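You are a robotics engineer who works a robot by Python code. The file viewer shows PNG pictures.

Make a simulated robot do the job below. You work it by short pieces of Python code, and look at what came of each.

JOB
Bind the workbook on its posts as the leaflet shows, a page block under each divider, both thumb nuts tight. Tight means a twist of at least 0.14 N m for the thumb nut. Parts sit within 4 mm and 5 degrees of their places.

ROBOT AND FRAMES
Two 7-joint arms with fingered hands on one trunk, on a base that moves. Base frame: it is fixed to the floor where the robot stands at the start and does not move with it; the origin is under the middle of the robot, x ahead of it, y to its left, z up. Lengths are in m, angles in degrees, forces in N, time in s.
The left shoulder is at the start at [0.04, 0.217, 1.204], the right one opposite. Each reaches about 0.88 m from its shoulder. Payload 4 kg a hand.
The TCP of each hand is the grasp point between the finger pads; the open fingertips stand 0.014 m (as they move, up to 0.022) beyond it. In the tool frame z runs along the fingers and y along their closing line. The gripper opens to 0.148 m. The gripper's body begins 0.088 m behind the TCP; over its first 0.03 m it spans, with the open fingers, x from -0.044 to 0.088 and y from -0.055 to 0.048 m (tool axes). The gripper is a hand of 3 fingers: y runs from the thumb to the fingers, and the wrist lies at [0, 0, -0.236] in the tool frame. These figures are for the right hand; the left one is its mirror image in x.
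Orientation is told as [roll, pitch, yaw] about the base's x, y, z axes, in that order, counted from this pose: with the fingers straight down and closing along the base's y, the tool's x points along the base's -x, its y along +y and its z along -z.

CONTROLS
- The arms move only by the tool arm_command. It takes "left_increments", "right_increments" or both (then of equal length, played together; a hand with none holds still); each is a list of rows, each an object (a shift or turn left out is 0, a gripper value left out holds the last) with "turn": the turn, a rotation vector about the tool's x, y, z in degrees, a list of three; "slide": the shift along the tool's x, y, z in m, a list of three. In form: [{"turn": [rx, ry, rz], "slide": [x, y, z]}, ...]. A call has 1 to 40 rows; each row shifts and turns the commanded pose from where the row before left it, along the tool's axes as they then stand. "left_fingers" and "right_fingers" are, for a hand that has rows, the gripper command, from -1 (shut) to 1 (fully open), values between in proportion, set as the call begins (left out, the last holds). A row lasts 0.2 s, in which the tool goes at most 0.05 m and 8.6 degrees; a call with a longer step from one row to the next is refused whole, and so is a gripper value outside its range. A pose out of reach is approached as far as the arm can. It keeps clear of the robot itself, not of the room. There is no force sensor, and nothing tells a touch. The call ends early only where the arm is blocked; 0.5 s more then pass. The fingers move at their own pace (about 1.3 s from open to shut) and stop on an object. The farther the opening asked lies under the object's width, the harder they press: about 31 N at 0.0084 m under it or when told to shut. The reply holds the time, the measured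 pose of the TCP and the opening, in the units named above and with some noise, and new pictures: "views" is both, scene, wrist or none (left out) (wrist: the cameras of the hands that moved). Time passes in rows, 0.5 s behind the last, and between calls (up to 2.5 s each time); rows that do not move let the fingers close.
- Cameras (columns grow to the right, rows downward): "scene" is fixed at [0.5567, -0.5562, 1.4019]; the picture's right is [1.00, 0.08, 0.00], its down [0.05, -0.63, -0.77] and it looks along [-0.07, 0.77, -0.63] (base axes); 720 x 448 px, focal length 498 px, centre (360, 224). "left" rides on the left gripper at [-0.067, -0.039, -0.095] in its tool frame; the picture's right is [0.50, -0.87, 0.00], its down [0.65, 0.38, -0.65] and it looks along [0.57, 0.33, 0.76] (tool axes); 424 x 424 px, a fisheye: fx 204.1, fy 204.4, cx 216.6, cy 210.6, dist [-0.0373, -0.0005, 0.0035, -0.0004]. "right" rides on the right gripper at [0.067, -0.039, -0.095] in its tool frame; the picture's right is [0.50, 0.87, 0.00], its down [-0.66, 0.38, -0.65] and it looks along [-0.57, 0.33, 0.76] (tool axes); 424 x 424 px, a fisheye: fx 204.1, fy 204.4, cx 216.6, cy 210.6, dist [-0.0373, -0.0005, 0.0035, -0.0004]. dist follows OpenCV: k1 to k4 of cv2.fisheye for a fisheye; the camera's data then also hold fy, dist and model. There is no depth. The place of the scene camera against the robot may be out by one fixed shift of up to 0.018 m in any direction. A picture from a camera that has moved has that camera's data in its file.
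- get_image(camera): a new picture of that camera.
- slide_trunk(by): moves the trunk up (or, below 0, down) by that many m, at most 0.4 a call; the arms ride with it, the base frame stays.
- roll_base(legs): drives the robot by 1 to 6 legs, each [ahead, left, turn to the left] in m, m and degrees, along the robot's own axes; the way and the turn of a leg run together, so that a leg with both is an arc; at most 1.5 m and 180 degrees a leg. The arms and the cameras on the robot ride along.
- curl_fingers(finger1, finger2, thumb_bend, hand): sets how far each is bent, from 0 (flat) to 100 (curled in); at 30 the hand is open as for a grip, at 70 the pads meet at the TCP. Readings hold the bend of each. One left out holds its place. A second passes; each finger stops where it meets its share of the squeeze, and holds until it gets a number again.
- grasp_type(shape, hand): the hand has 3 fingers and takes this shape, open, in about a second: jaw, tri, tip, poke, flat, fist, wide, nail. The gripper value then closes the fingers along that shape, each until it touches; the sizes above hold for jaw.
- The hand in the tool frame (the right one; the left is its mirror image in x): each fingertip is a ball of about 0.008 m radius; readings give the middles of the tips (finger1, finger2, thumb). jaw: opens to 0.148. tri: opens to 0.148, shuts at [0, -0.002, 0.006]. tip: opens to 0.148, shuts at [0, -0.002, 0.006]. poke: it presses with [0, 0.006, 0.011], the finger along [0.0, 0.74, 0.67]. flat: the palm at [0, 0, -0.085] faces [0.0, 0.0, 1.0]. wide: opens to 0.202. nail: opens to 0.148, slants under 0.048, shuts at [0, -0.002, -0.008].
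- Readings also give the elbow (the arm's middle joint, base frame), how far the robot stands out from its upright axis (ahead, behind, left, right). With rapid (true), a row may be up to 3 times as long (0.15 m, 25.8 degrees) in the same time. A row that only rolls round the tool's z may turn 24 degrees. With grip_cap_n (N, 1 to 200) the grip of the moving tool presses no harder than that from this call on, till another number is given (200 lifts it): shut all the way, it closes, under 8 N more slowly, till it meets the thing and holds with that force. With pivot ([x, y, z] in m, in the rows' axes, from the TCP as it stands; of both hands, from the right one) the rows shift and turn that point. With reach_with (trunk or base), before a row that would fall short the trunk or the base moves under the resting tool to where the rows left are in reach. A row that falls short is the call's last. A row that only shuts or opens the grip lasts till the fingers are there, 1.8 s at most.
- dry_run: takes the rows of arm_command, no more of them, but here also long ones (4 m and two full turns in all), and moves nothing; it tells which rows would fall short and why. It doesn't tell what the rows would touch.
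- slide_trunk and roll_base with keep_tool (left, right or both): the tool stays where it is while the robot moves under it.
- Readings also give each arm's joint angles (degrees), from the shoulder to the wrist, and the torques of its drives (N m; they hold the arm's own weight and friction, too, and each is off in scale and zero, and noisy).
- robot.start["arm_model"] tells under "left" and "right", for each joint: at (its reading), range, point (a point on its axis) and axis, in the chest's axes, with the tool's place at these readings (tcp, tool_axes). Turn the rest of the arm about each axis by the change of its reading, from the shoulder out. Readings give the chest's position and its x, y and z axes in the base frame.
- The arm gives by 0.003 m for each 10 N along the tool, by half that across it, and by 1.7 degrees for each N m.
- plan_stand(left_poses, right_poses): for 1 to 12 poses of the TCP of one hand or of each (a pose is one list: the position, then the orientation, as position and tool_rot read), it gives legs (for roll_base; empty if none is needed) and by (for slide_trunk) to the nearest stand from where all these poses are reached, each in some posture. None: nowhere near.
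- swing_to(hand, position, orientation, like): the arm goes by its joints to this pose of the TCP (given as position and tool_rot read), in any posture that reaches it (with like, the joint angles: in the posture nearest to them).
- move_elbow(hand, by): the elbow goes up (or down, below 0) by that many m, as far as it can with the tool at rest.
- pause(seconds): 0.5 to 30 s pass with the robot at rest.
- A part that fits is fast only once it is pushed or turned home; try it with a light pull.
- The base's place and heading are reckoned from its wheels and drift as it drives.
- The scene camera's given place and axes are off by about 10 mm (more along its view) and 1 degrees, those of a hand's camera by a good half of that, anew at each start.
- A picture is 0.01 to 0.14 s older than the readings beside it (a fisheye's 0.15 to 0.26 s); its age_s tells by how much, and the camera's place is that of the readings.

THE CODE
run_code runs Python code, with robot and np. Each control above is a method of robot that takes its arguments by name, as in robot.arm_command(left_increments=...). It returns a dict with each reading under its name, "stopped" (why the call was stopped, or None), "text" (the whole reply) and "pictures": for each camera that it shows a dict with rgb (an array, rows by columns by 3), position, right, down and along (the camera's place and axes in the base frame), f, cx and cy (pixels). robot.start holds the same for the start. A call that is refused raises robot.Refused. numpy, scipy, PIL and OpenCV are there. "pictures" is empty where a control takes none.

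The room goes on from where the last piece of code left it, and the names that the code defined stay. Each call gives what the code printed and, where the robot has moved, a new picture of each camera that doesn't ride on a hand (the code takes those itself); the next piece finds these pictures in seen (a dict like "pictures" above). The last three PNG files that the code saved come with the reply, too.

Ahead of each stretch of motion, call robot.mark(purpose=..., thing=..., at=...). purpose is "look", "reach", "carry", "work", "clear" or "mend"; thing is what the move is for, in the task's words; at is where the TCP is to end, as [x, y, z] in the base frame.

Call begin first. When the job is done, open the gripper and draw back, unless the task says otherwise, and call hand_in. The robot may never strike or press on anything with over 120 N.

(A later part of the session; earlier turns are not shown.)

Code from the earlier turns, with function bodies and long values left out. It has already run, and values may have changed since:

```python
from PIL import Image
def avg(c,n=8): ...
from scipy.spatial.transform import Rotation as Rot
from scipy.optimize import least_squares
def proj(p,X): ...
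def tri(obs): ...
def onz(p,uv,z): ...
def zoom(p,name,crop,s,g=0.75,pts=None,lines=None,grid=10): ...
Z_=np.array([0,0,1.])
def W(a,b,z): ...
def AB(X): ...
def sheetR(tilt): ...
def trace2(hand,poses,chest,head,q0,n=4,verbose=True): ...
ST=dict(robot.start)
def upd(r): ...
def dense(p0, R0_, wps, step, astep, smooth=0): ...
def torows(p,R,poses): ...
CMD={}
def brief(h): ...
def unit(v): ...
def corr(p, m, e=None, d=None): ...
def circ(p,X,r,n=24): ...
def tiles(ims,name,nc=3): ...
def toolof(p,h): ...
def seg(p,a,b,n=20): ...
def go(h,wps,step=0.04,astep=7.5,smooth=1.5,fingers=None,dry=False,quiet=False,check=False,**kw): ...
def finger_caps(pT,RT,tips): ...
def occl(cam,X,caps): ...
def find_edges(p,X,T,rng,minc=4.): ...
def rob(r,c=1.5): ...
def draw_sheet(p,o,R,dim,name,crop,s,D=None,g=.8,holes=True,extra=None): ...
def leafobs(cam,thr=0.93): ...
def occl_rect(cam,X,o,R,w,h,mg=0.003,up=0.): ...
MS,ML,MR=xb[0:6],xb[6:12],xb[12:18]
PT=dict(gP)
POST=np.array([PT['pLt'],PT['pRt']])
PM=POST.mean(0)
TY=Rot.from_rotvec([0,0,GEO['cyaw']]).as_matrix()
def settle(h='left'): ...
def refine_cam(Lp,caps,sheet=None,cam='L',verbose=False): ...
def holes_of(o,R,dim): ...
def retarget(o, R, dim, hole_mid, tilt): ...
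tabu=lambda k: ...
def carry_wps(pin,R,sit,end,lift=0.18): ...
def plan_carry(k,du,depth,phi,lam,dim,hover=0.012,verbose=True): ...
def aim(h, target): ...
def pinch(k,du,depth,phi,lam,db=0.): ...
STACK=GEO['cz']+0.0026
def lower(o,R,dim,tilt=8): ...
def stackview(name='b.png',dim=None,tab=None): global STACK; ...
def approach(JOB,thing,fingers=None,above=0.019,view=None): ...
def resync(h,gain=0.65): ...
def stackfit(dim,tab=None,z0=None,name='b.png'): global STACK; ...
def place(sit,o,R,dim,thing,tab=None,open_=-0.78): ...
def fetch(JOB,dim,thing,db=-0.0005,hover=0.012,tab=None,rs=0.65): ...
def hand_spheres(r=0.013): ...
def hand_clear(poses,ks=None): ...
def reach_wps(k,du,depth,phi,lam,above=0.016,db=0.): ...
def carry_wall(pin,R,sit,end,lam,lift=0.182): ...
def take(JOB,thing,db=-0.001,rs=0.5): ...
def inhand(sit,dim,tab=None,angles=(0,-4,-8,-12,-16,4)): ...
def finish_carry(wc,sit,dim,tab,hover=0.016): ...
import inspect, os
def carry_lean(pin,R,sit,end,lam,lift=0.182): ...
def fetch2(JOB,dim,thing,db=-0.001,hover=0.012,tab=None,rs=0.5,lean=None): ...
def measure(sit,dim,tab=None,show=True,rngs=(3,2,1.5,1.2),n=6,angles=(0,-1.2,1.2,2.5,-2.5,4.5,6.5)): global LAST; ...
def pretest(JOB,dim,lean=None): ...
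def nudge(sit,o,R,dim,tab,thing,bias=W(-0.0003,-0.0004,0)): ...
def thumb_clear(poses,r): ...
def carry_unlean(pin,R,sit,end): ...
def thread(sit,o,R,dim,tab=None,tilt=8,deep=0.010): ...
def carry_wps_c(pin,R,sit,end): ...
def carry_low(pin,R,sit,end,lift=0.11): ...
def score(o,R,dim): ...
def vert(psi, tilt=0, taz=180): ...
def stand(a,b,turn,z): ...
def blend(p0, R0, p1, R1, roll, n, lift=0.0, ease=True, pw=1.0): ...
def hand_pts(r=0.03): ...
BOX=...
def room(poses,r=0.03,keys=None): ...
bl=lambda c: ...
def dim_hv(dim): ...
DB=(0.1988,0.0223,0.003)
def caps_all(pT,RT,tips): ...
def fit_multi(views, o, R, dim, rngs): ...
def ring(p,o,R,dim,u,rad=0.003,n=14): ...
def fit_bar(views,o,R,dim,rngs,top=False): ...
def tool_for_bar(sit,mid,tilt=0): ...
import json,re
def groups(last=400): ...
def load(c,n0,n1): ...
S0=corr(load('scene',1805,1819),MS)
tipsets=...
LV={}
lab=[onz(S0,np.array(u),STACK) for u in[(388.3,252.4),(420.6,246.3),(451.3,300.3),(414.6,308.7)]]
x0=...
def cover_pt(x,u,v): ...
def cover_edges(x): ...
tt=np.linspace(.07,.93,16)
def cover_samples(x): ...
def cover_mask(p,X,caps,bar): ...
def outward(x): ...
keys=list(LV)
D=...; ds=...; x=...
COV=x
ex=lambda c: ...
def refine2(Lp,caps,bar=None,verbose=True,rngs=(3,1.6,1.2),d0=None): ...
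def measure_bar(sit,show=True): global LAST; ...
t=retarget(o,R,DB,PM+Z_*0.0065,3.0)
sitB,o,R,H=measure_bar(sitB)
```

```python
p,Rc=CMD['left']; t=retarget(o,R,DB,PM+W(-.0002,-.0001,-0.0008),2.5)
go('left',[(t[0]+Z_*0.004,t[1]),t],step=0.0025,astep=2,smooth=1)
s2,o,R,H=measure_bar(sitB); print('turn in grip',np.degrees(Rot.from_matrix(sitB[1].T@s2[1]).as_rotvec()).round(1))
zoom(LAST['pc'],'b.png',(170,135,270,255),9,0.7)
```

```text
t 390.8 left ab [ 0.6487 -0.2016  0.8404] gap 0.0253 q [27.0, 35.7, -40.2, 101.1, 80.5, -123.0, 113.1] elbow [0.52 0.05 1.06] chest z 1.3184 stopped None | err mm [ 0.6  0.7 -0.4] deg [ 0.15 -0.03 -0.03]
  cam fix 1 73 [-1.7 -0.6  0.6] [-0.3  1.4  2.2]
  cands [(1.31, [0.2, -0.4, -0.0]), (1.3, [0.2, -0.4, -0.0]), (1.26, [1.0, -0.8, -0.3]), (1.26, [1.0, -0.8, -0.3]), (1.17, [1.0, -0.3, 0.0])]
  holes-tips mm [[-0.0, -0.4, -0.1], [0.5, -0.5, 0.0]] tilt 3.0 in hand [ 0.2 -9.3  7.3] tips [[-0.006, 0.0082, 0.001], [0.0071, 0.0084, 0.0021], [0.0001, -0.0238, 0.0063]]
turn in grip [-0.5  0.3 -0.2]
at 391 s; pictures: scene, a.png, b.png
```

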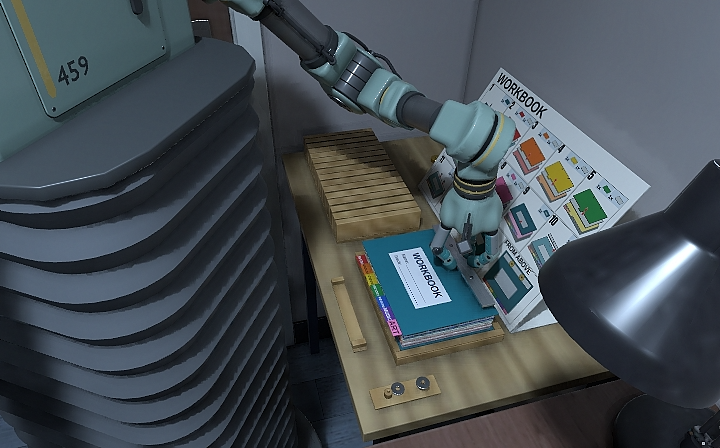

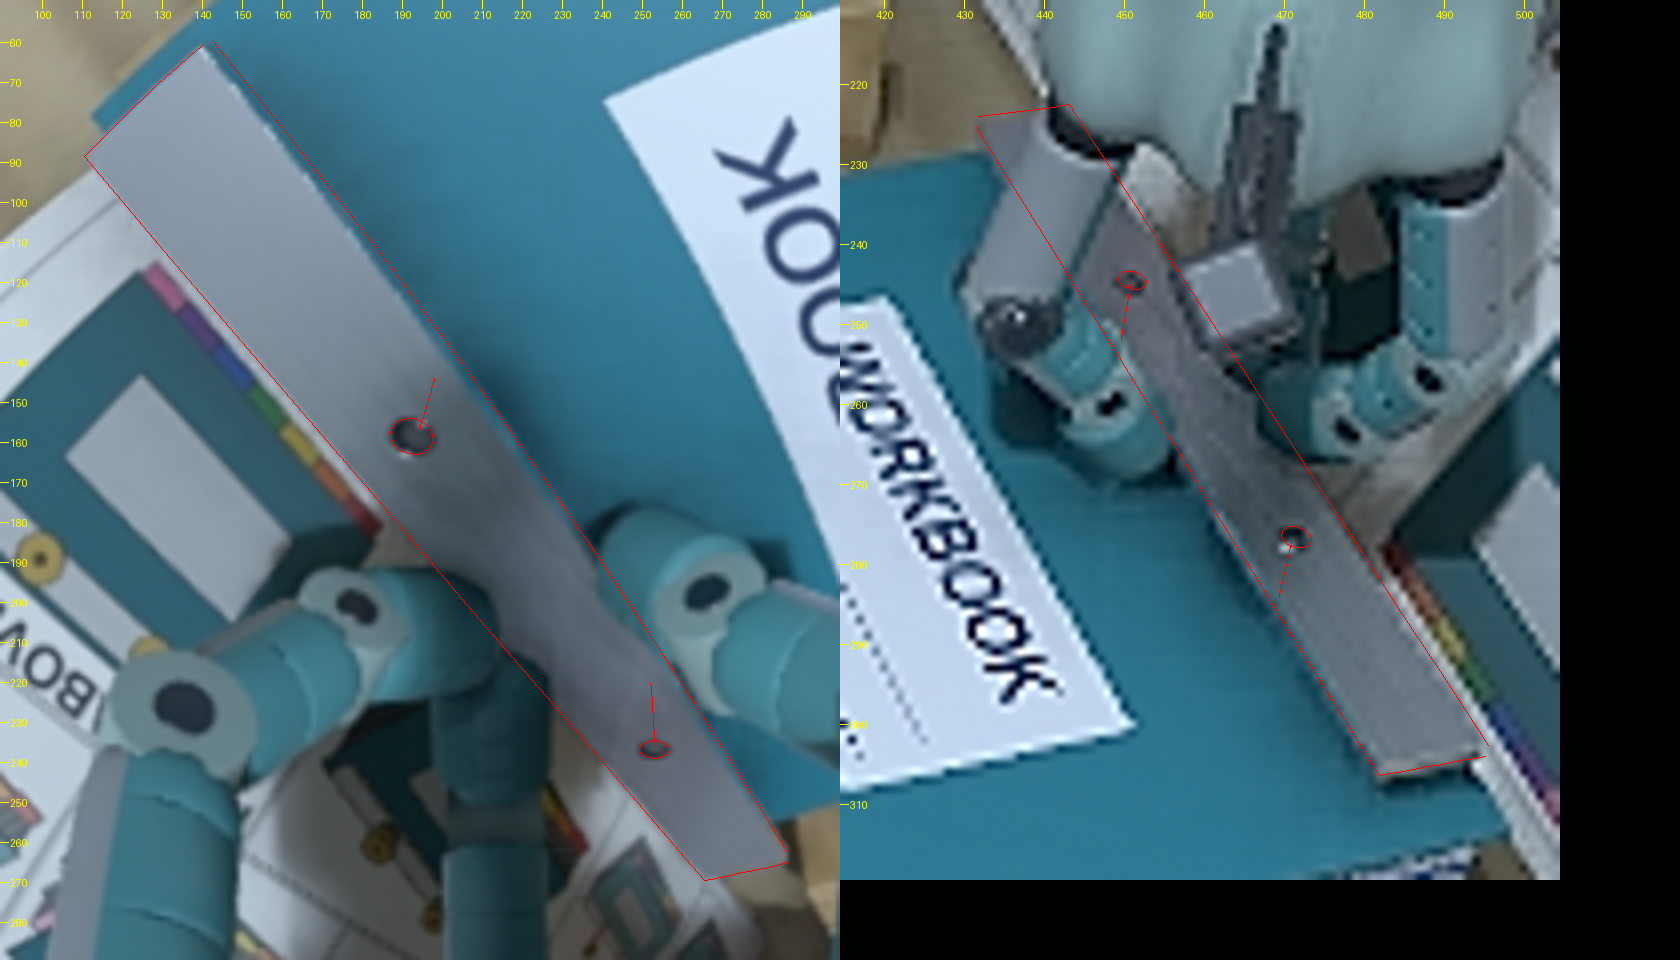

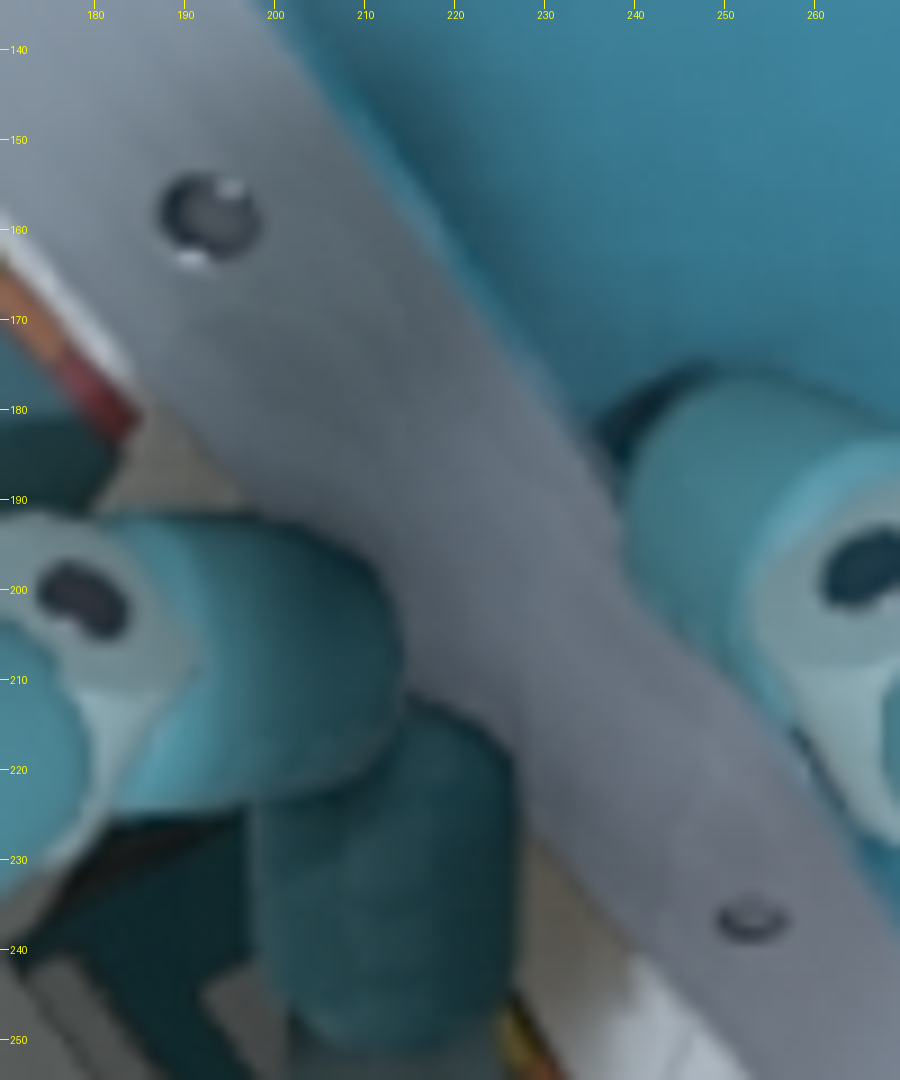

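```python
p,Rc=CMD['left']
go('left',[(p-Z_*0.0038,Rc)],step=0.002,smooth=1)
s2,o,R,H=measure_bar(sitB,show=False); zoom(LAST['pc'],'b.png',(170,135,270,255),7,0.7)
assert (H-POST)[:,2].max()<-0.002
p,Rc=CMD['left']
robot.mark(purpose='clear',thing='bar',at=(p+Z_*0.035).tolist())
poses=[(p,Rc)]*3+dense(p,Rc,[(p+Z_*0.035,Rc)],0.012,5,1)
r=upd(robot.arm_command(left_increments=torows(p,Rc,poses),left_fingers=-0.42)); CMD['left']=poses[-1]; brief('left')
L=avg('left',8); S=avg('scene',8); pT,RT=toolof(L,'left'); caps,capsS=caps_all(pT,RT,ST['left_fingertips'])
R0=TY@sheetR(0); c=PM.copy(); c[2]=COV[2]+0.0015; o0=c+R0@[0,DB[1]/2,0]
pc=refine2(L,caps,(o0,R0)); ps=corr(S,MS); s_,oB,RB=fit_bar([(ps,1,capsS),(pc,1,caps)],o0,R0,DB,(3,2,1.5,1.2))
print(s_,(AB(holes_of(oB,RB,DB)-POST)*1000).round(1),np.degrees(np.arcsin(RB[2,:2])))
ex=lambda c:[seg(c,x_,x_-Z_*.012) for x_ in POST]
tiles([draw_sheet(pc,oB,RB,DB,None,(110,40,310,270),4,extra=ex(pc)),draw_sheet(ps,oB,RB,DB,None,(415,210,505,320),8,extra=ex(ps))],'a.png',2)
```

```text
t 391.8 left ab [ 0.6484 -0.2013  0.8372] gap 0.0253 q [26.8, 35.5, -40.2, 100.6, 79.9, -122.3, 112.5] elbow [0.51 0.05 1.05] chest z 1.3184 stopped None | err mm [0.4 1.  0.2] deg [ 0.15 -0.03  0.07]
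  cam fix 1 75 [-1.6 -0.5  0.3] [-0.3  1.8 -0.7]
  cands [(1.47, [-0.4, -0.5, -3.5]), (1.47, [-0.4, -0.5, -3.5]), (1.47, [-0.4, -0.5, -3.5]), (1.26, [0.1, -0.6, -3.2]), (1.25, [0.4, -0.6, -3.7])]
  holes-tips mm [[-0.8, -0.4, -3.6], [-0.1, -0.6, -3.4]] tilt 4.1 in hand [ 0.3 -9.2  7.8] tips [[-0.0066, 0.0066, 0.0013], [0.0069, 0.0078, 0.002], [0.0001, -0.0238, 0.0063]]
t 394.5 left ab [ 0.6474 -0.2014  0.8722] gap 0.0423 q [30.0, 38.0, -41.5, 105.4, 87.7, -128.2, 119.6] elbow [0.53 0.05 1.07] chest z 1.3184 stopped None | err mm [-0.7  0.9  0.2] deg [ 0.15 -0.03  0.07]
  cam fix 0 85 [-1.5 -0.6 -2.1] [ 0.4  0.7 -1.1]
1.7455271237291132 [[  0.6  -0.1 -13. ]
 [  0.7  -0.3 -12.3]] [ 0.5067 10.052 ]
at 394 s; pictures: scene, b.png, a.png
```

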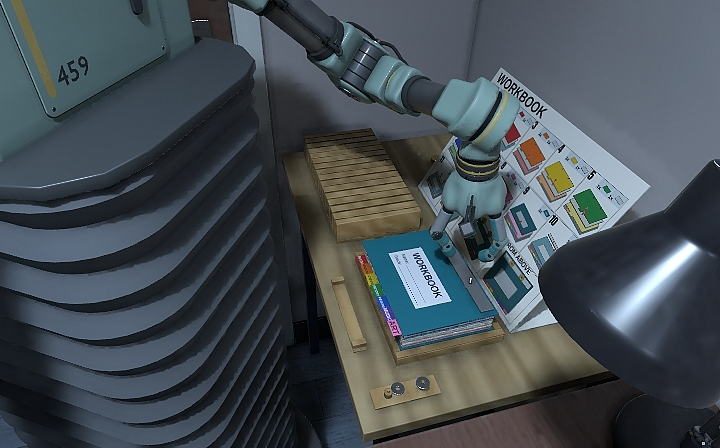

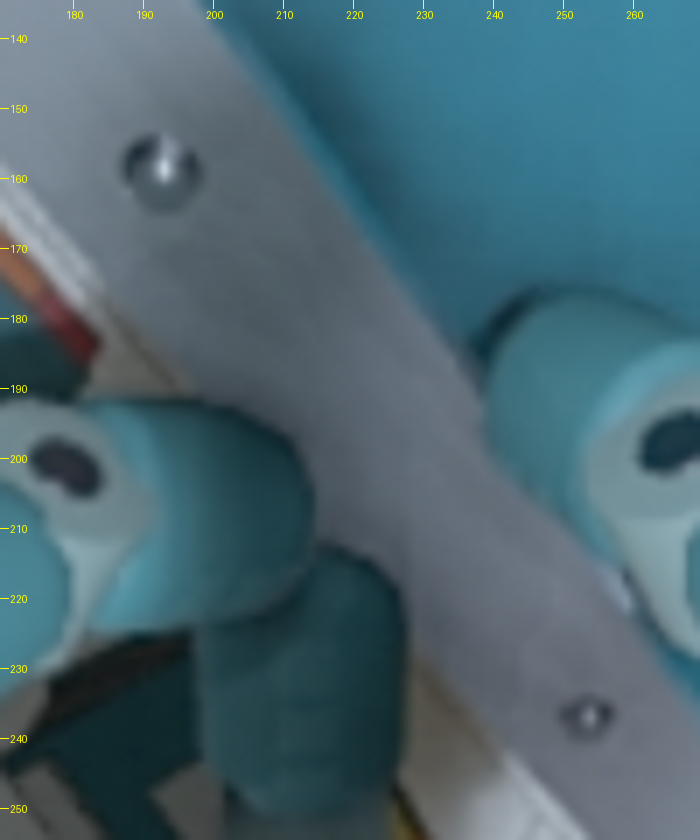

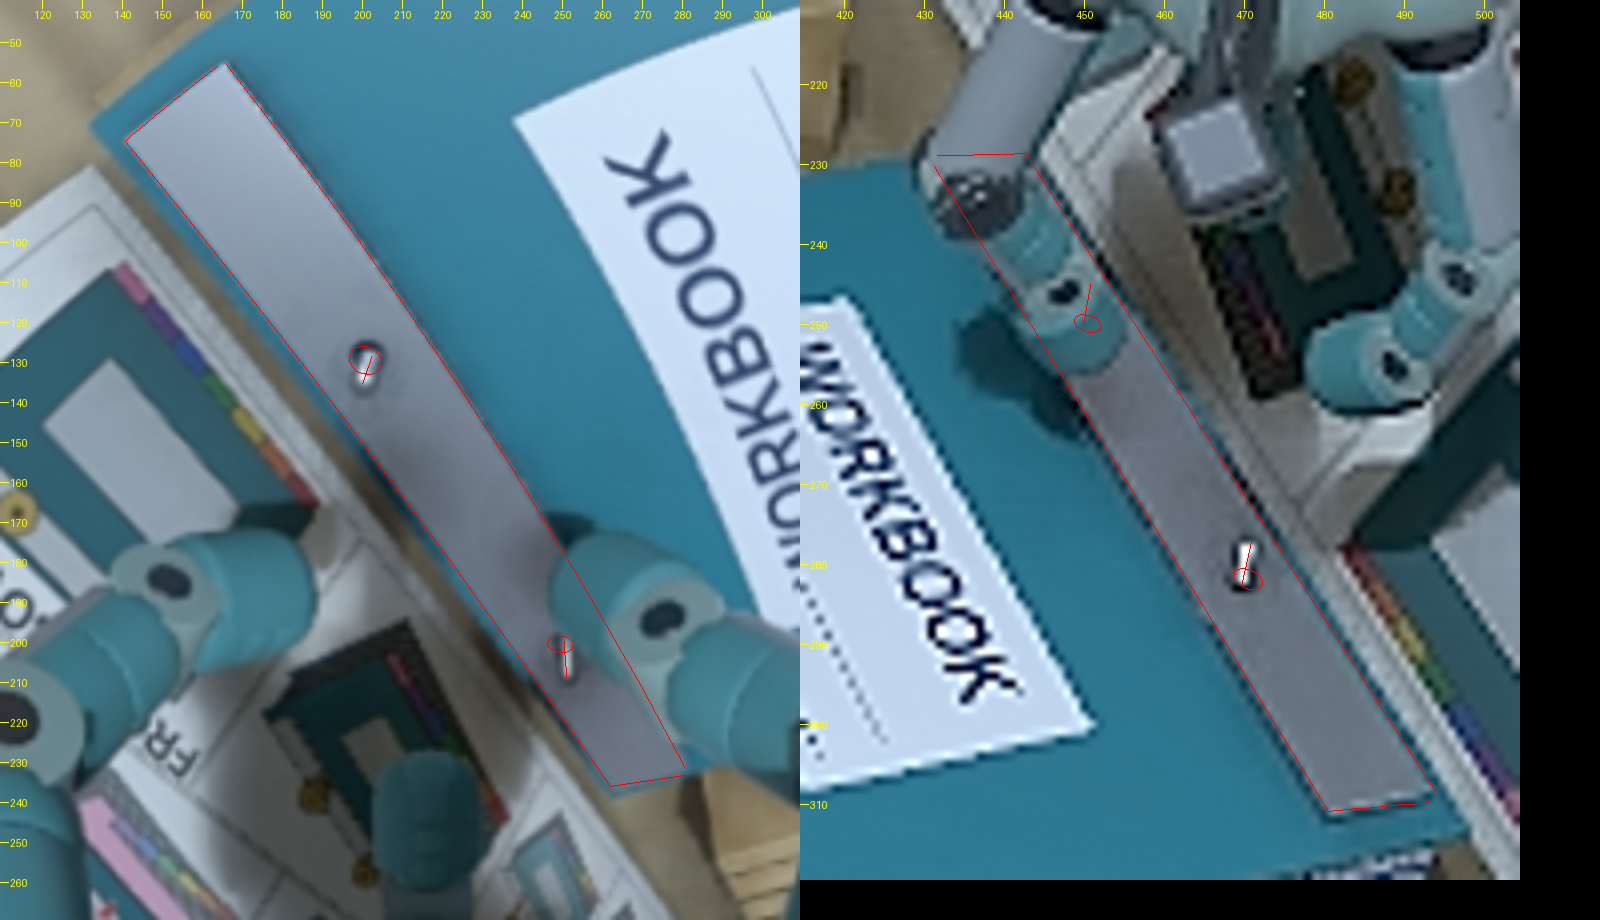

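```python
s_,oB,RB=fit_bar([(ps,1,capsS),(pc,1,caps)],o0,R0,DB,(2,1.5,1.2),top=True)
print(s_,(AB(holes_of(oB,RB,DB)-POST)*1000).round(1),np.degrees(np.arcsin(RB[2,:2])),'top over cover',(holes_of(oB,RB,DB)[:,2]+.0015-COV[2])*1000)
V0=dict(pc=pc,ps=ps)
tiles([zoom(LV['b']['cam'],None,(40,5,140,100),8,.8),zoom(LV['c']['cam'],None,(70,0,165,90),8,.8),zoom(S0,None,(365,365,445,415),10,.8),zoom(corr(load('right',1927,1933),MR),None,(200,140,270,180),11,.8)],'a.png',2)
```

```text
1.82463144125269 [[  0.2  -0.5 -13.4]
 [  0.6  -0.6 -13.6]] [-0.1424  1.2704] top over cover [3.3044 3.1061]
at 394 s; pictures: a.png
```

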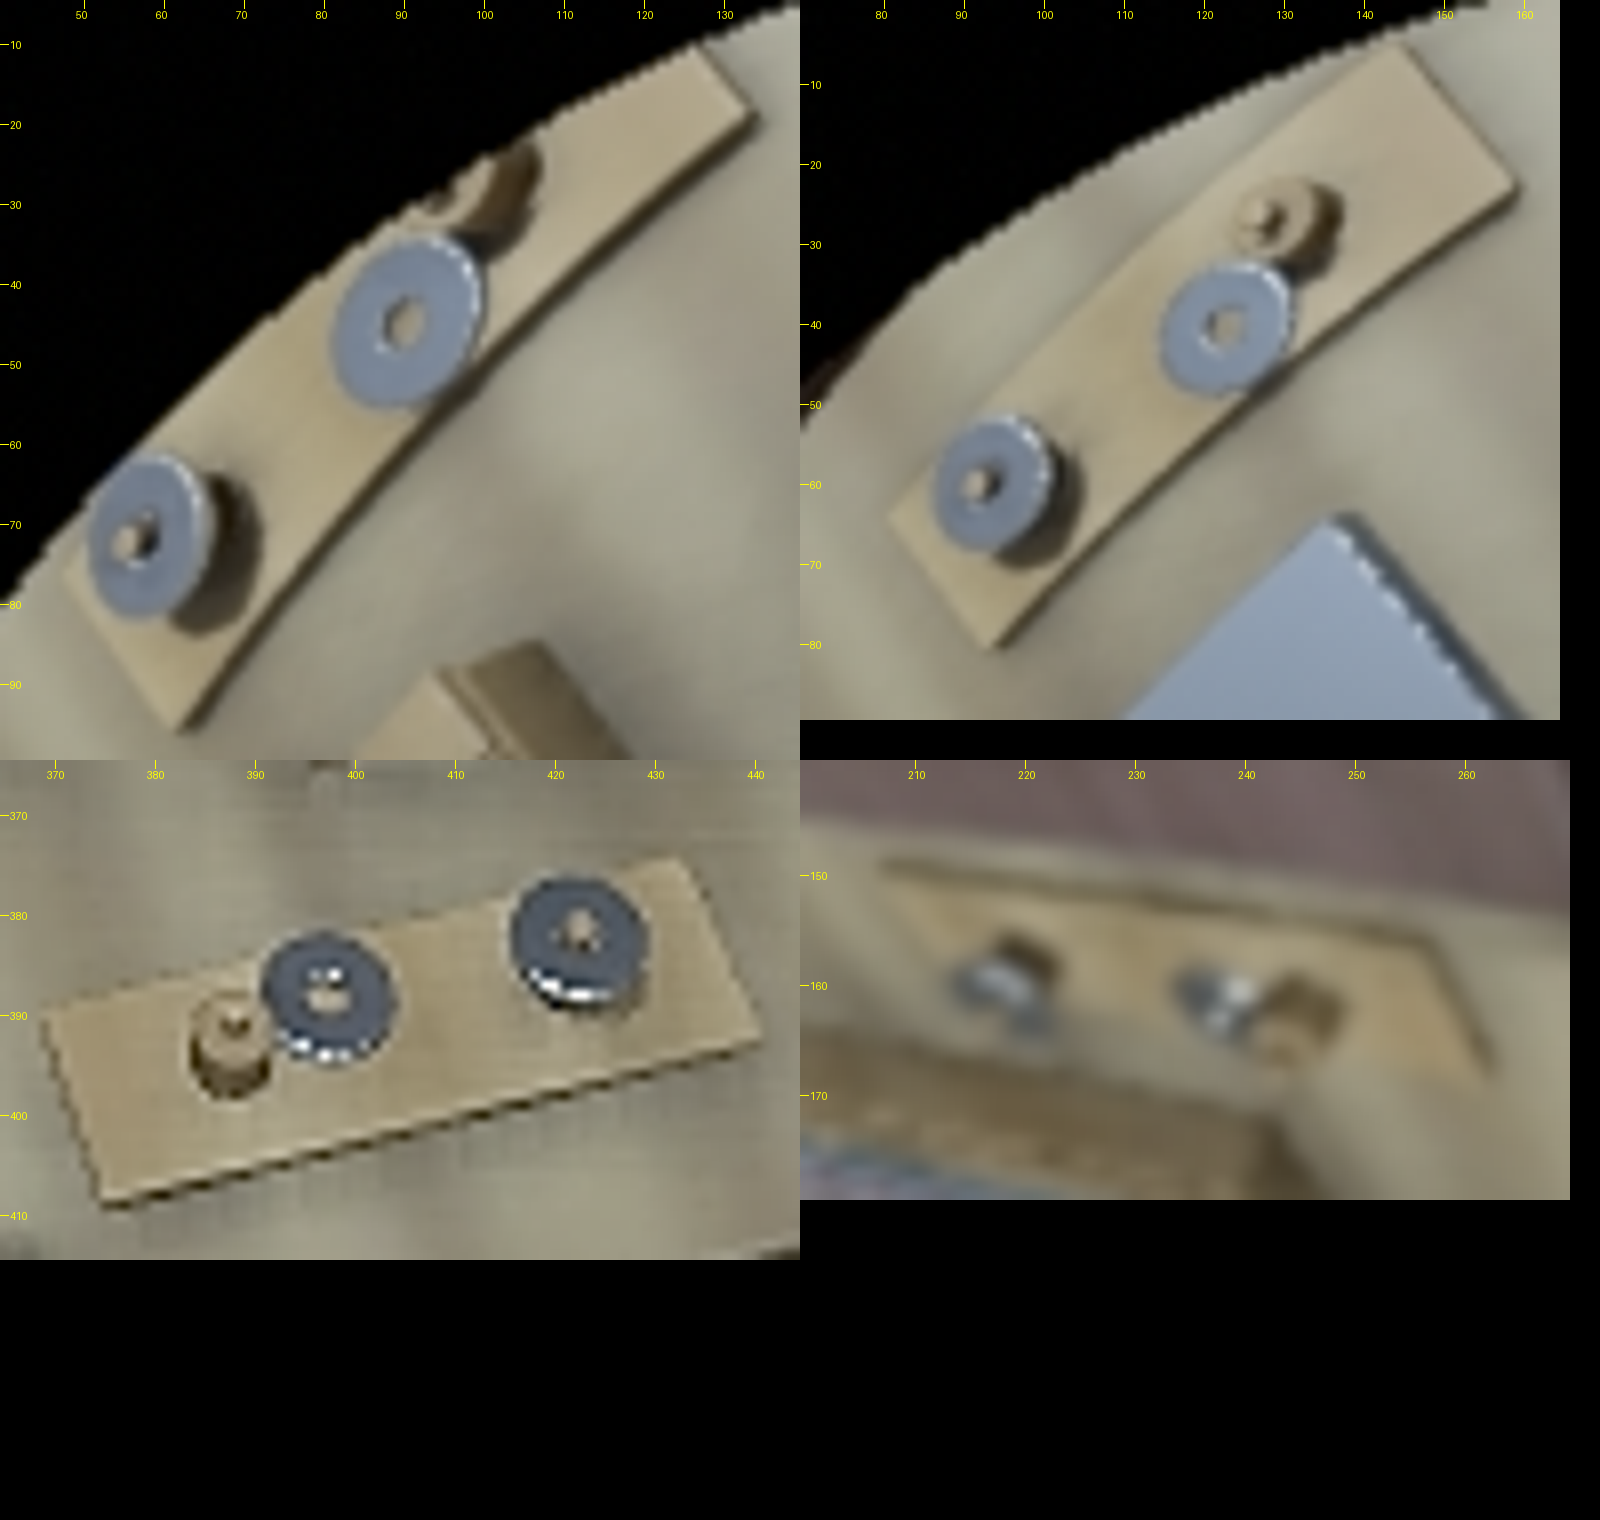

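```python
def basis(n):
    e1=unit(np.cross(n,[0.1,1,0.05])); return e1,np.cross(n,e1)
def disc_samples(p,c,n,rad,th,hole,N=40,bottom=True):
    # c: middle of the top face
    e1,e2=basis(n); t=np.linspace(0,2*np.pi,N,endpoint=False); U=np.outer(np.cos(t),e1)+np.outer(np.sin(t),e2); T=np.cross(n,U)
    near=((p['position']-c-U*rad)*U).sum(1)>0
    par=[np.stack([t,np.ones(N),near*1.0],1)[(~near)|bottom]]
    if hole: par.append(np.stack([t,np.zeros(N),np.zeros(N)],1)[::3])
    return np.vstack(par)
def disc_pts(par,c,n,rad,th,hole):
    e1,e2=basis(n); U=np.outer(np.cos(par[:,0]),e1)+np.outer(np.sin(par[:,0]),e2)
    return c+U*np.where(par[:,1]>0,rad,hole or 0)[:,None]-np.outer(par[:,2]*th,n),np.cross(n,U)
def fit_disc(views,c,n,rad,th,hole,rngs=(2.5,1.5,1.2),free=(),nprior=0.05,cprior=0.01):
    c0,n0=c.copy(),n.copy(); e1,e2=basis(n0); x=np.r_[c,0,0,rad,th,hole or 0]; x0=x.copy()
    sig=np.r_[[cprior]*3,nprior,nprior,.002 if 'r' in free else 1e-6,.001 if 't' in free else 1e-6,.001 if 'h' in free else 1e-6]
    un=lambda x:(x[:3],unit(n0+x[3]*e1+x[4]*e2),x[5],x[6],x[7] if hole else None)
    def obs(x,rng):
        D=[]
        for v in views:
            p,wt,cp=v[:3]; fish=p.get('model')=='fisheye'; a=un(x)
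            par=disc_samples(p,*a[:4],a[4] if fish else None,N=48 if fish else 24); X,T=disc_pts(par,*a)
            q,nn,ok,g=find_edges(p,X,T,rng,5); m=np.ones(len(X),bool)
            if cp: m&=~occl(p['position'],X,cp)
            D.append((p,wt,par[m&ok],q[m&ok],nn[m&ok],m.sum()))
        return D
    for rng in rngs:
        D=obs(x,rng)
        f=lambda x:np.concatenate([wt*rob(((proj(p,disc_pts(par,*un(x))[0])-q)*nn).sum(1)/(.15*rng+.1)) for p,wt,par,q,nn,_ in D if len(par)]+[(x-x0)/sig])
        x=least_squares(f,x,x_scale=.003).x
    s=[]
    for p,wt,par,q,nn,tot in obs(x,1.2):
        r=((proj(p,disc_pts(par,*un(x))[0])-q)*nn).sum(1) if len(par) else np.zeros(0); s.append((int(tot),round(float(np.sum(np.exp(-.5*(r/.45)**2))/max(tot,1)),2)))
    return un(x),s
def disc_lines(p,c,n,rad,th,hole):
    t=np.linspace(0,2*np.pi,41); o_=np.ones(41); out=[]
    for a,b in((1,0),(1,1))+(((0,0),) if hole else ()): out.append(proj(p,disc_pts(np.stack([t,o_*a,o_*b],1),c,n,rad,th,hole)[0]))
    return out
cb,cc=LV['b']['cam'],LV['c']['cam']; WS_={}
for k,ub,uc,us in[('w1',(90,44.5),(122.5,40.3),(397.2,387.5)),('w2',(57.8,71.5),(92.8,60),(422.4,382))]:
    c,r_=tri([(cb,np.array(ub)),(cc,np.array(uc)),(S0,np.array(us))]); print(AB(c),r_)
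    WS_[k],s=fit_disc([(cb,1,None),(cc,1,None),(S0,1.5,None)],c,Z_,0.009,0.002,0.003,free='rth',nprior=.02); a=WS_[k]; print(k,AB(a[0]).round(4),AB(a[1]).round(3),np.round(a[2:],4),s)
peg,r_=tri([(cc,np.array([129.,26.5])),(S0,np.array([387.8,391.5]))]); print('peg top',AB(peg),r_)
for nm,uc,us in[('board NL',(159,22.5),(368.8,389.3)),('board FL',(93.5,80),(432.3,374)),('board FR',(80.5,64),(440.6,391.5)),('board NR',(144,3.5),(374.5,408.5))]:
    c,r_=tri([(cc,np.array(uc)),(S0,np.array(us))]); print(nm,AB(c).round(4),r_)
dl=lambda p:sum([disc_lines(p,*WS_[k]) for k in WS_],[])
tiles([zoom(cb,None,(40,15,120,95),10,.8,lines=dl(cb)),zoom(cc,None,(75,10,155,90),10,.8,lines=dl(cc)),zoom(S0,None,(375,368,435,405),13,.8,lines=dl(S0))],'a.png',2)
```

```text
[ 0.4816 -0.3617  0.7661] [array([-0.5,  0.1]), array([0. , 0.3]), array([-0.3,  0.2])]
w1 [ 0.4822 -0.3619  0.766 ] [0.026 0.022 0.999] [0.0097 0.0009 0.0031] [(64, 0.21), (64, 0.83), (24, 0.83)]
[ 0.5176 -0.3669  0.7742] [array([-0.4,  0.2]), array([0.3, 0. ]), array([-0.1,  0.1])]
w2 [ 0.5179 -0.3667  0.7746] [0.016 0.035 0.999] [0.0096 0.0017 0.0029] [(64, 0.14), (64, 0.86), (24, 0.92)]
peg top [ 0.4654 -0.368   0.7723] [array([-0.2,  0.1]), array([-0.1,  0.1])]
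board NL [ 0.4418 -0.353   0.764 ] [array([-0.4,  0.2]), array([-0.3,  0.1])]
board FL [ 0.5397 -0.3513  0.7631] [array([-0.3,  0.3]), array([-0.2,  0.2])]
board FR [ 0.5405 -0.3819  0.7642] [array([-0.2,  0.2]), array([-0.2,  0.2])]
board NR [ 0.4414 -0.3842  0.7648] [array([-0.2,  0.1]), array([-0.2,  0.1])]
at 394 s; pictures: a.png
```

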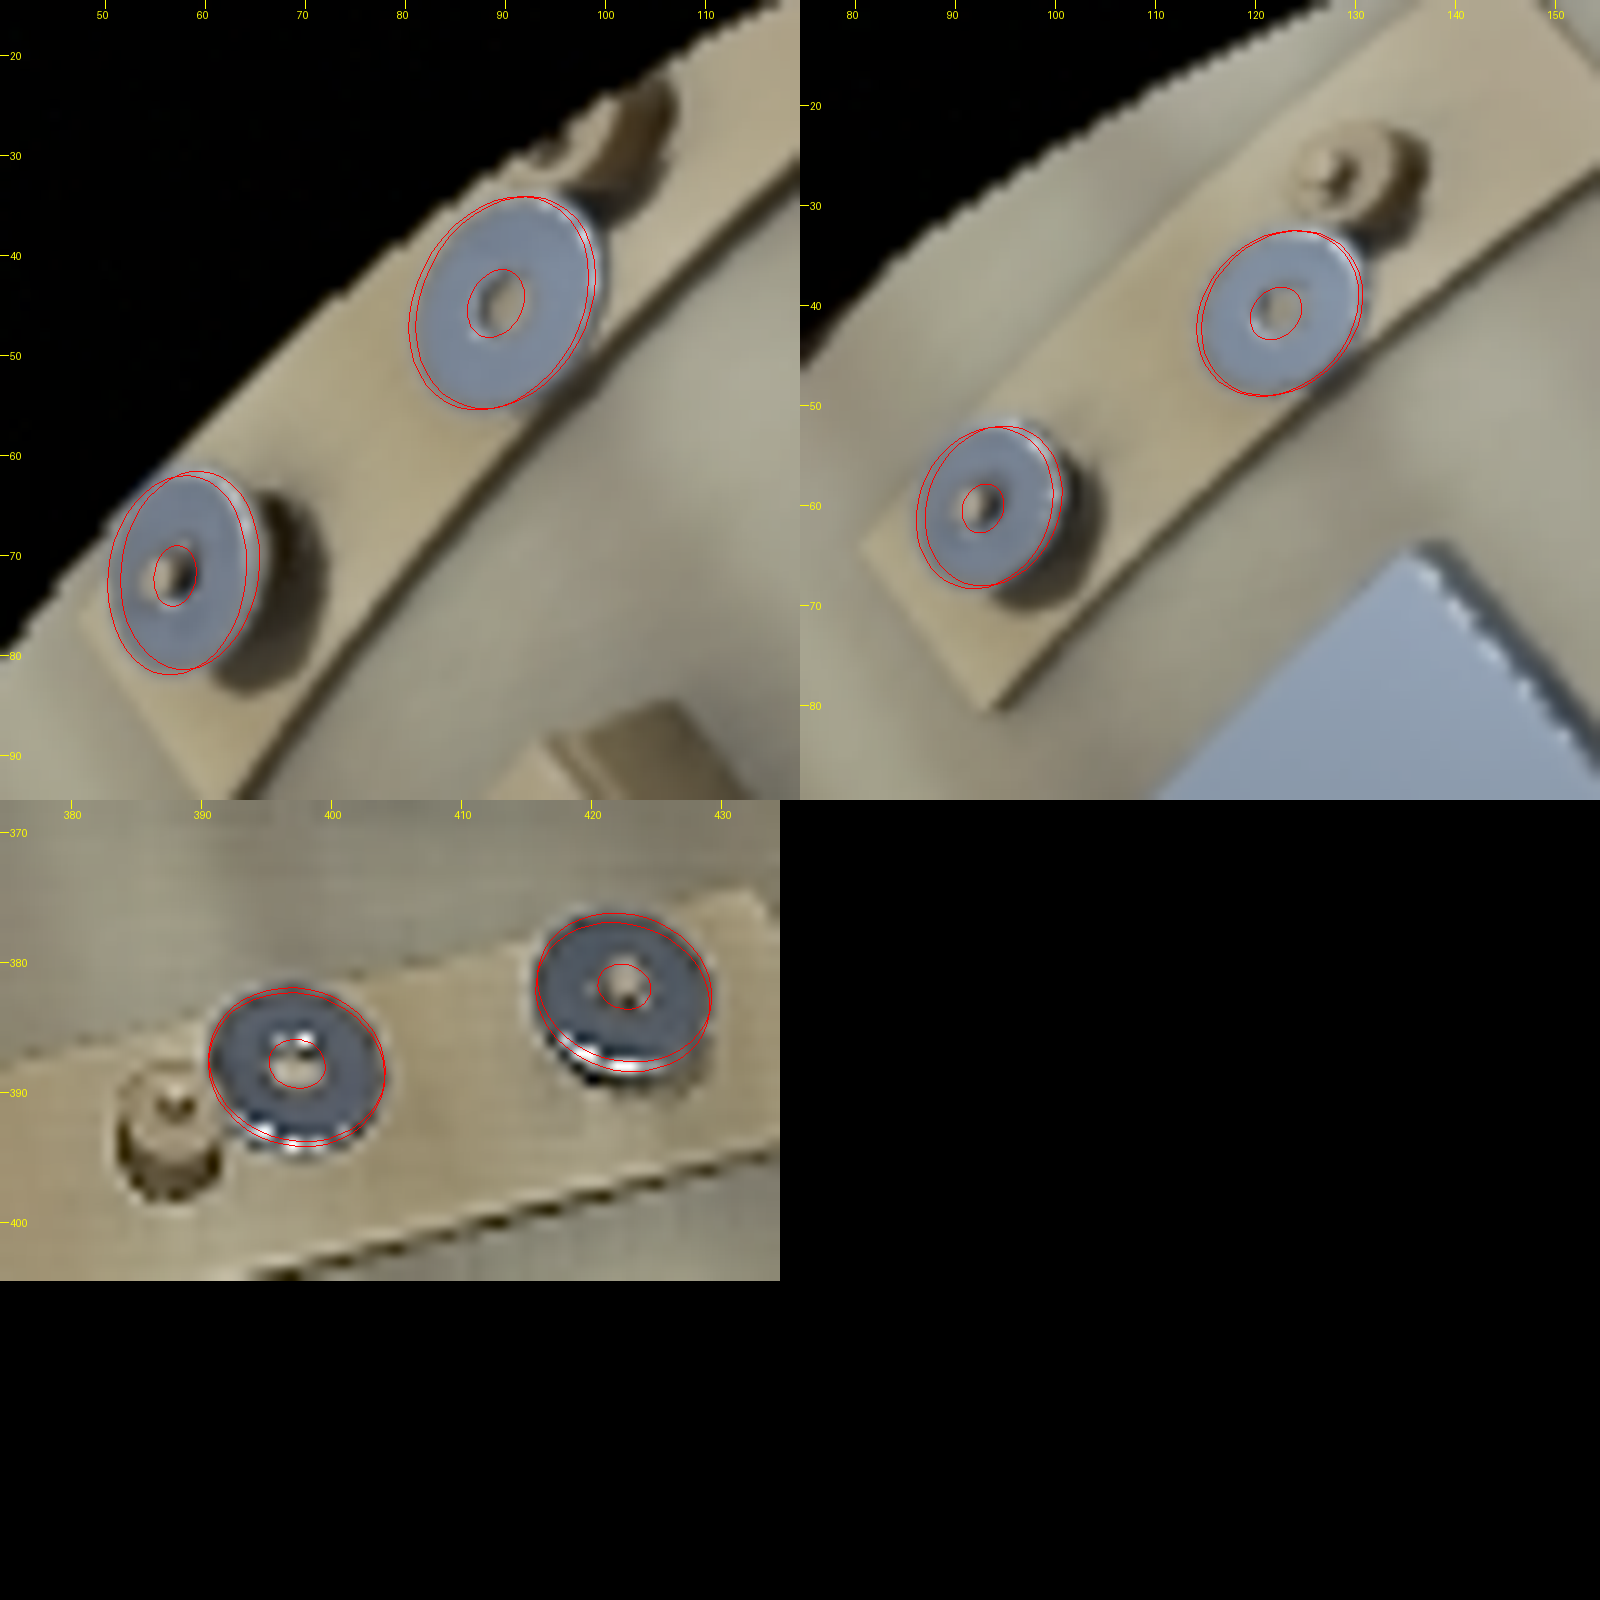

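```python
BOX['bar']=((.629,-.30,.80),(.652,-.10,.8205)); BOX['tray']=((.478,-.328,.75),(.68,-.075,.778)); BOX['board']=((.441,-.384,.75),(.541,-.352,.764))
RW,TW,HW=0.0097,0.002,0.003
w2c=W(0.5178,-0.3667,0.7745); w1c=W(0.4820,-0.3618,0.766)
BAR=(oB,RB)
for psi in(-130,-140,-150):
    print(psi,room([(w2c+Z_*(0.006+0.001),vert(psi))],0.022))
Rw=vert(-140); p,R=CMD['left']; pre=w2c+Z_*0.028
w=blend(p,R,w2c+W(.004,.004,0.085),Rw,-140,4,lift=0.008)+[(pre,Rw,0.02)]
print(room(dense(p,R,w,0.03,8.2,1.5),0.03),go('left',w,step=0.03,astep=8.2,dry=True))
ch=np.array(ST['chest position']); hd=-12.6; q,_=trace2('left',[x[:2] for x in w],ch,hd,np.array(ST['left_joint angles']))
```

```text
-130 {'stack': 0.01, 'tabs': 0.039, 'table': 0.004, 'tray': 0.008, 'board': 0.002, 'lamp': 0.058}
-140 {'stack': 0.016, 'tabs': 0.035, 'table': 0.004, 'tray': 0.011, 'board': 0.002, 'lamp': 0.058}
-150 {'stack': 0.023, 'tabs': 0.027, 'table': 0.004, 'tray': 0.015, 'board': 0.002, 'lamp': 0.058}
32 left hand would fall short: row 7, 8, 9, 10, 11, 12, 13, 14, 15, 18, 19, 20, 21, 22, 23, 24, 25, 26, 27, 28 (row 7: joint 7 at its end (1 is at the shoulder); short by 0.004 m and 3.0 degrees; another posture of the arm reaches the last pose; with reach_with the robot looks for a place from which the rows are in reach)
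{'stack': 0.021, 'tabs': 0.037, 'table': 0.025, 'postL': 0.032, 'postR': 0.029, 'bar': 0.035, 'tray': 0.018, 'board': 0.023, 'lamp': 0.03} False
[ 0.616 -0.242  0.875] [  50.   41.  -72.  105.   90. -109.  172.] 0.052 0 elbow [0.58 0.03 1.14] wrist [ 0.6  -0.25  1.11]
[ 0.585 -0.282  0.874] [ 61.  36. -90. 104.  91. -98. 172.] 0.371 0 elbow [ 0.61 -0.02  1.17] wrist [ 0.57 -0.29  1.11]
[ 0.553 -0.323  0.868] [  76.   27. -112.  102.   92.  -79.  172.] 0.68 0 elbow [ 0.62 -0.09  1.23] wrist [ 0.55 -0.32  1.1 ]
[ 0.522 -0.363  0.859] [  74.   21. -110.   98.   92.  -79.   -1.] 0.827 0 elbow [ 0.61 -0.13  1.21] wrist [ 0.52 -0.36  1.1 ]
[ 0.518 -0.367  0.802] [ 57.  20. -95.  90.  84. -89.  -6.] 0.0 43 elbow [ 0.57 -0.11  1.12] wrist [ 0.52 -0.37  1.04]
at 394 s; pictures: scene
```

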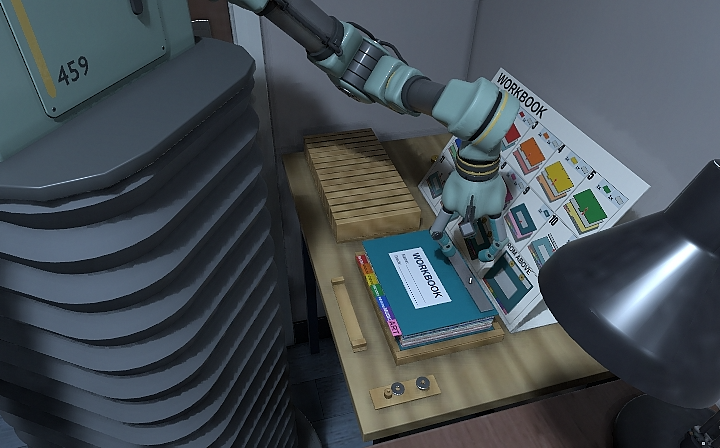

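```python
w=blend(p,R,w2c+W(.004,.004,0.085),Rw,140,4,lift=0.008)+[(pre,Rw,0.02)]
print(room(dense(p,R,w,0.03,8.2,1.5),0.03)); assert go('left',w,step=0.03,astep=8.2,dry=True)
robot.mark(purpose='reach',thing='washer',at=(w2c+Z_*0.008).tolist())
go('left',w,step=0.03,astep=8.2,fingers=-0.60)
def look(n=8,verbose=True):
    global LAST
    settle(); L=avg('left',n); S=avg('scene',n); pT,RT=toolof(L,'left'); caps,capsS=caps_all(pT,RT,ST['left_fingertips'])
    pc=refine2(L,caps,BAR,verbose=verbose); ps=corr(S,MS); d=pc['d']; dR=Rot.from_rotvec(d[3:]).as_matrix(); c0=corr(L,ML)['position']
    pF=c0+d[:3]+dR@(pT-c0); RF=dR@RT     # tool pose after the fix
    LAST=dict(L=L,S=S,pc=pc,ps=ps,pT=pT,RT=RT,pF=pF,RF=RF,caps=caps,capsS=capsS,X=pF+np.array(ST['left_fingertips'])@RF.T); return LAST
V=look(); print(AB(V['X']).round(4),np.array(ST['left_fingertips']))
a,s=fit_disc([(V['pc'],1,V['caps']),(V['ps'],1.5,V['capsS']),(S0,1.5,None)],w2c,Z_,RW,TW,HW,free='rt',nprior=.02); print(AB(a[0]).round(4),np.round(a[2:],4),s,'tool',AB(V['pF']),AB(V['pT']))
ls=lambda c:disc_lines(c,*a)+[circ(c,x,.008) for x in V['X']]
tiles([zoom(V['pc'],None,(130,90,310,270),5,.8,lines=ls(V['pc'])),zoom(V['ps'],None,(380,330,470,410),9,.8,lines=ls(V['ps']))],'a.png',2)
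zoom(V['pc'],'b.png',(0,0,424,424),2,.7,lines=[seg(V['pc'],a_,b_) for a_,b_ in cover_edges(COV)],grid=20)
```

```text
{'stack': 0.021, 'tabs': 0.037, 'table': 0.025, 'postL': 0.035, 'postR': 0.025, 'bar': 0.036, 'tray': 0.018, 'board': 0.023, 'lamp': 0.031}
22 every row is in reach
t 399.3 left ab [ 0.5193 -0.368   0.8027] gap 0.0289 q [30.3, 12.8, -52.0, 90.7, 74.6, -123.8, -12.5] elbow [ 0.47 -0.09  1.02] chest z 1.3189 stopped None | err mm [ 1.5 -1.3  0.2] deg [0.08 0.06 0.3 ]
  cam fix 0 33 [-0.7  0.3  0.6] [ 0.  -0.4 -1.9]
[[ 0.4992 -0.3598  0.7971]
 [ 0.523  -0.3901  0.798 ]
 [ 0.5365 -0.3523  0.7966]] [[-0.0187  0.0105  0.0061]
 [ 0.0198  0.0119  0.0052]
 [-0.0003 -0.0228  0.0066]]
[ 0.5176 -0.367   0.7746] [0.0095 0.0012 0.003 ] [(54, 0.88), (18, 0.83), (24, 0.92)] tool [ 0.5193 -0.3673  0.8032] [ 0.5201 -0.3676  0.8025]
at 399 s; pictures: scene, a.png, b.png
```

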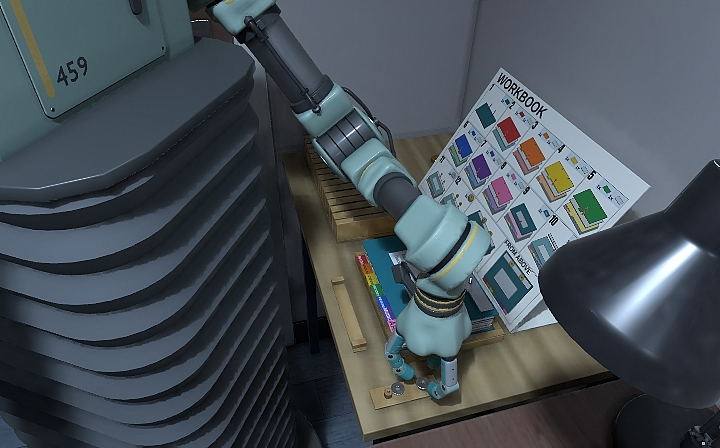

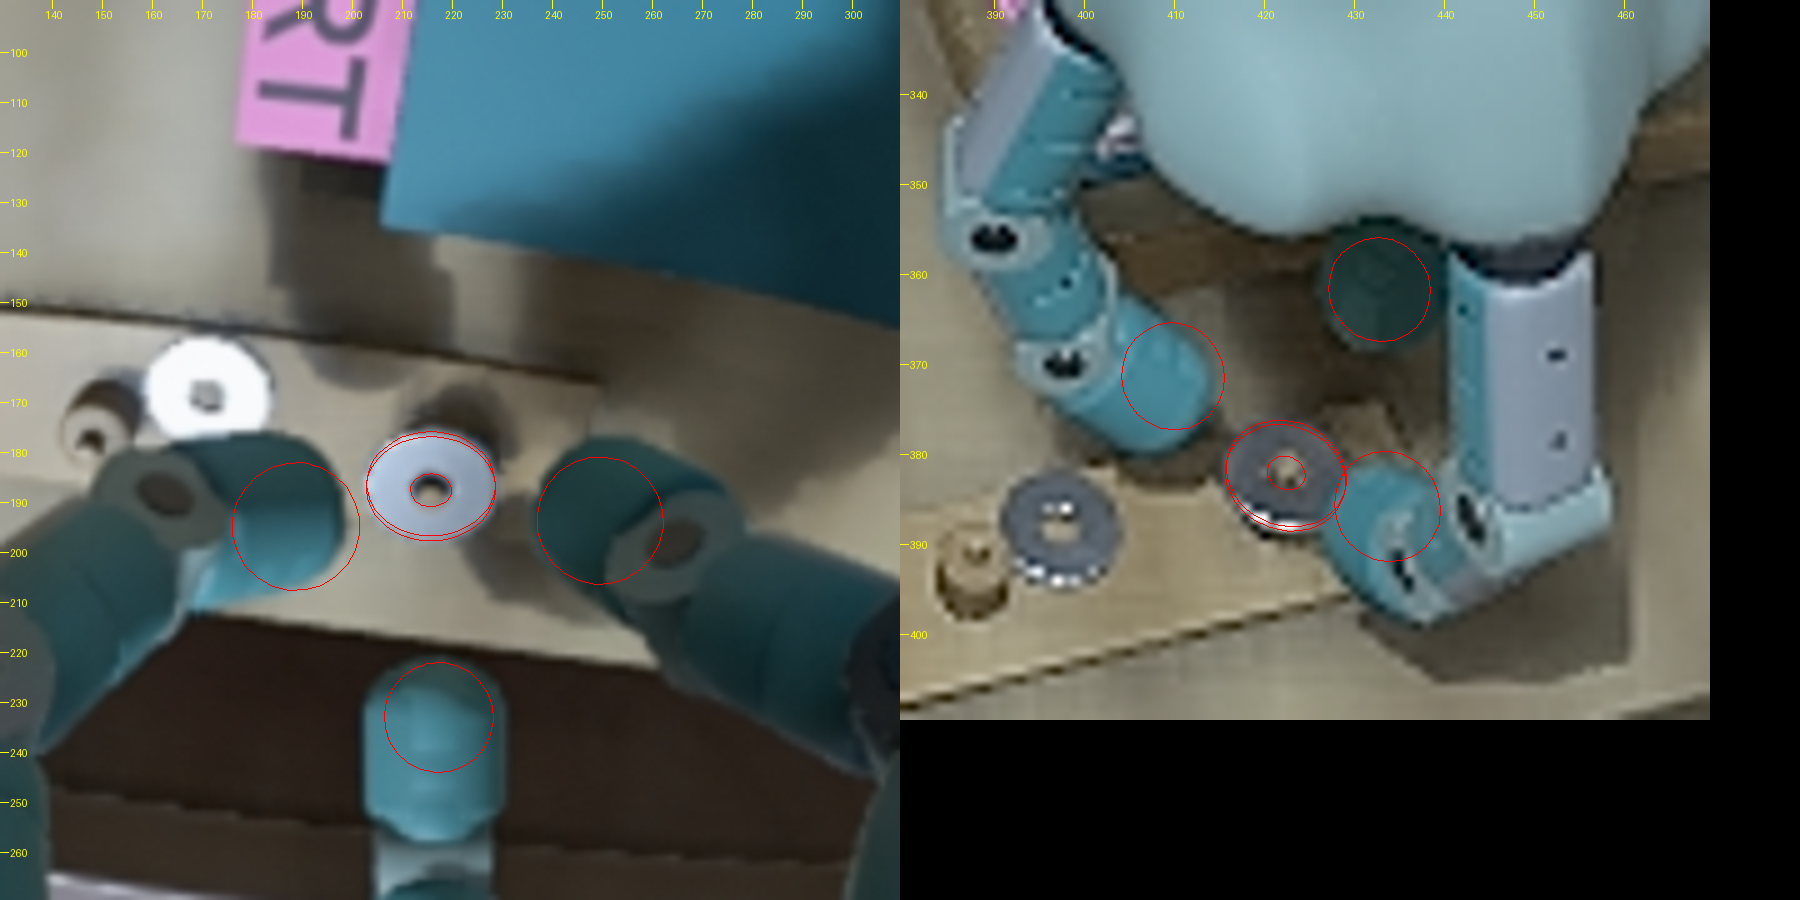

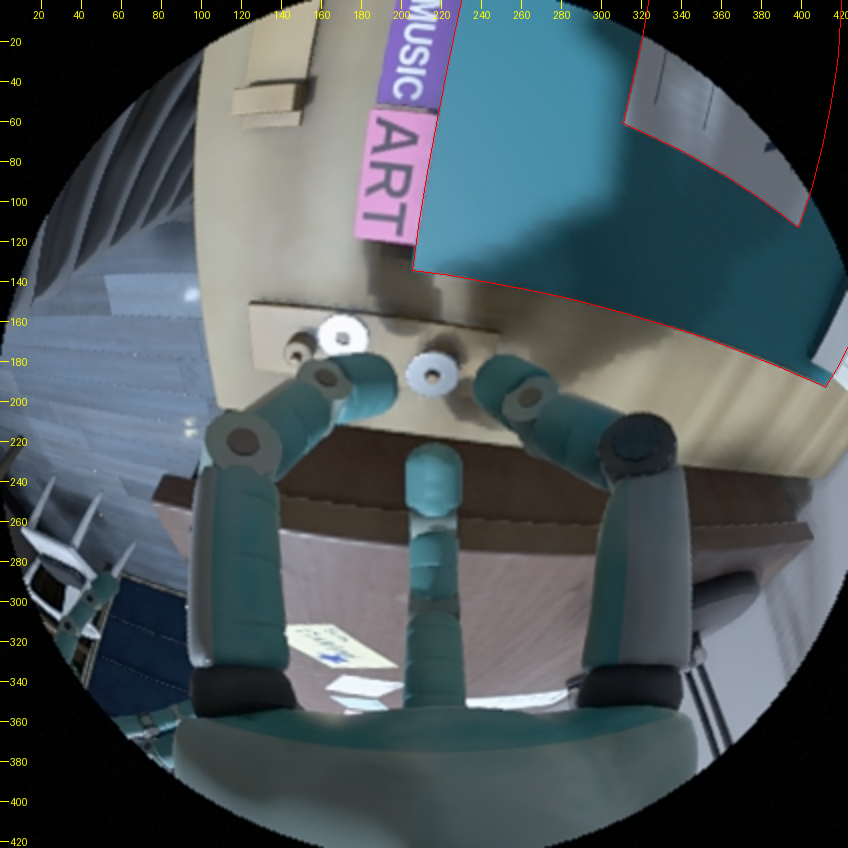

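```python
p,Rc=CMD['left']; tgt=W(0.5180,-0.3670,0.7817); d=tgt-V['pF']; print(AB(d))
go('left',[(p+d+Z_*0.011,Rw),(p+d,Rw,0.005)],step=0.007,smooth=1)
V=look(); print('tool',AB(V['pF']),AB(V['X']).round(4))
ls=lambda c:disc_lines(c,*a)+[circ(c,x,.008) for x in V['X']]
tiles([zoom(V['pc'],None,(150,130,290,270),6,.8,lines=ls(V['pc'])),zoom(V['ps'],None,(385,350,465,420),10,.8,lines=ls(V['ps']))],'a.png',2)
```

```text
[-0.0013  0.0003 -0.0215]
t 400.8 left ab [ 0.5168 -0.3662  0.7804] gap 0.0289 q [29.1, 12.5, -52.6, 87.9, 70.4, -118.7, -16.3] elbow [ 0.47 -0.09  1.01] chest z 1.3189 stopped None | err mm [ 0.3  0.2 -0.6] deg [0.  0.  0.3]
  cam fix 0 20 [ 0.  -0.7 -0.4] [-0.2 -0.5 -1.4]
tool [ 0.517  -0.3666  0.7809] [[ 0.4969 -0.3591  0.7748]
 [ 0.5207 -0.3894  0.7757]
 [ 0.5342 -0.3517  0.7743]]
at 401 s; pictures: scene, a.png
```

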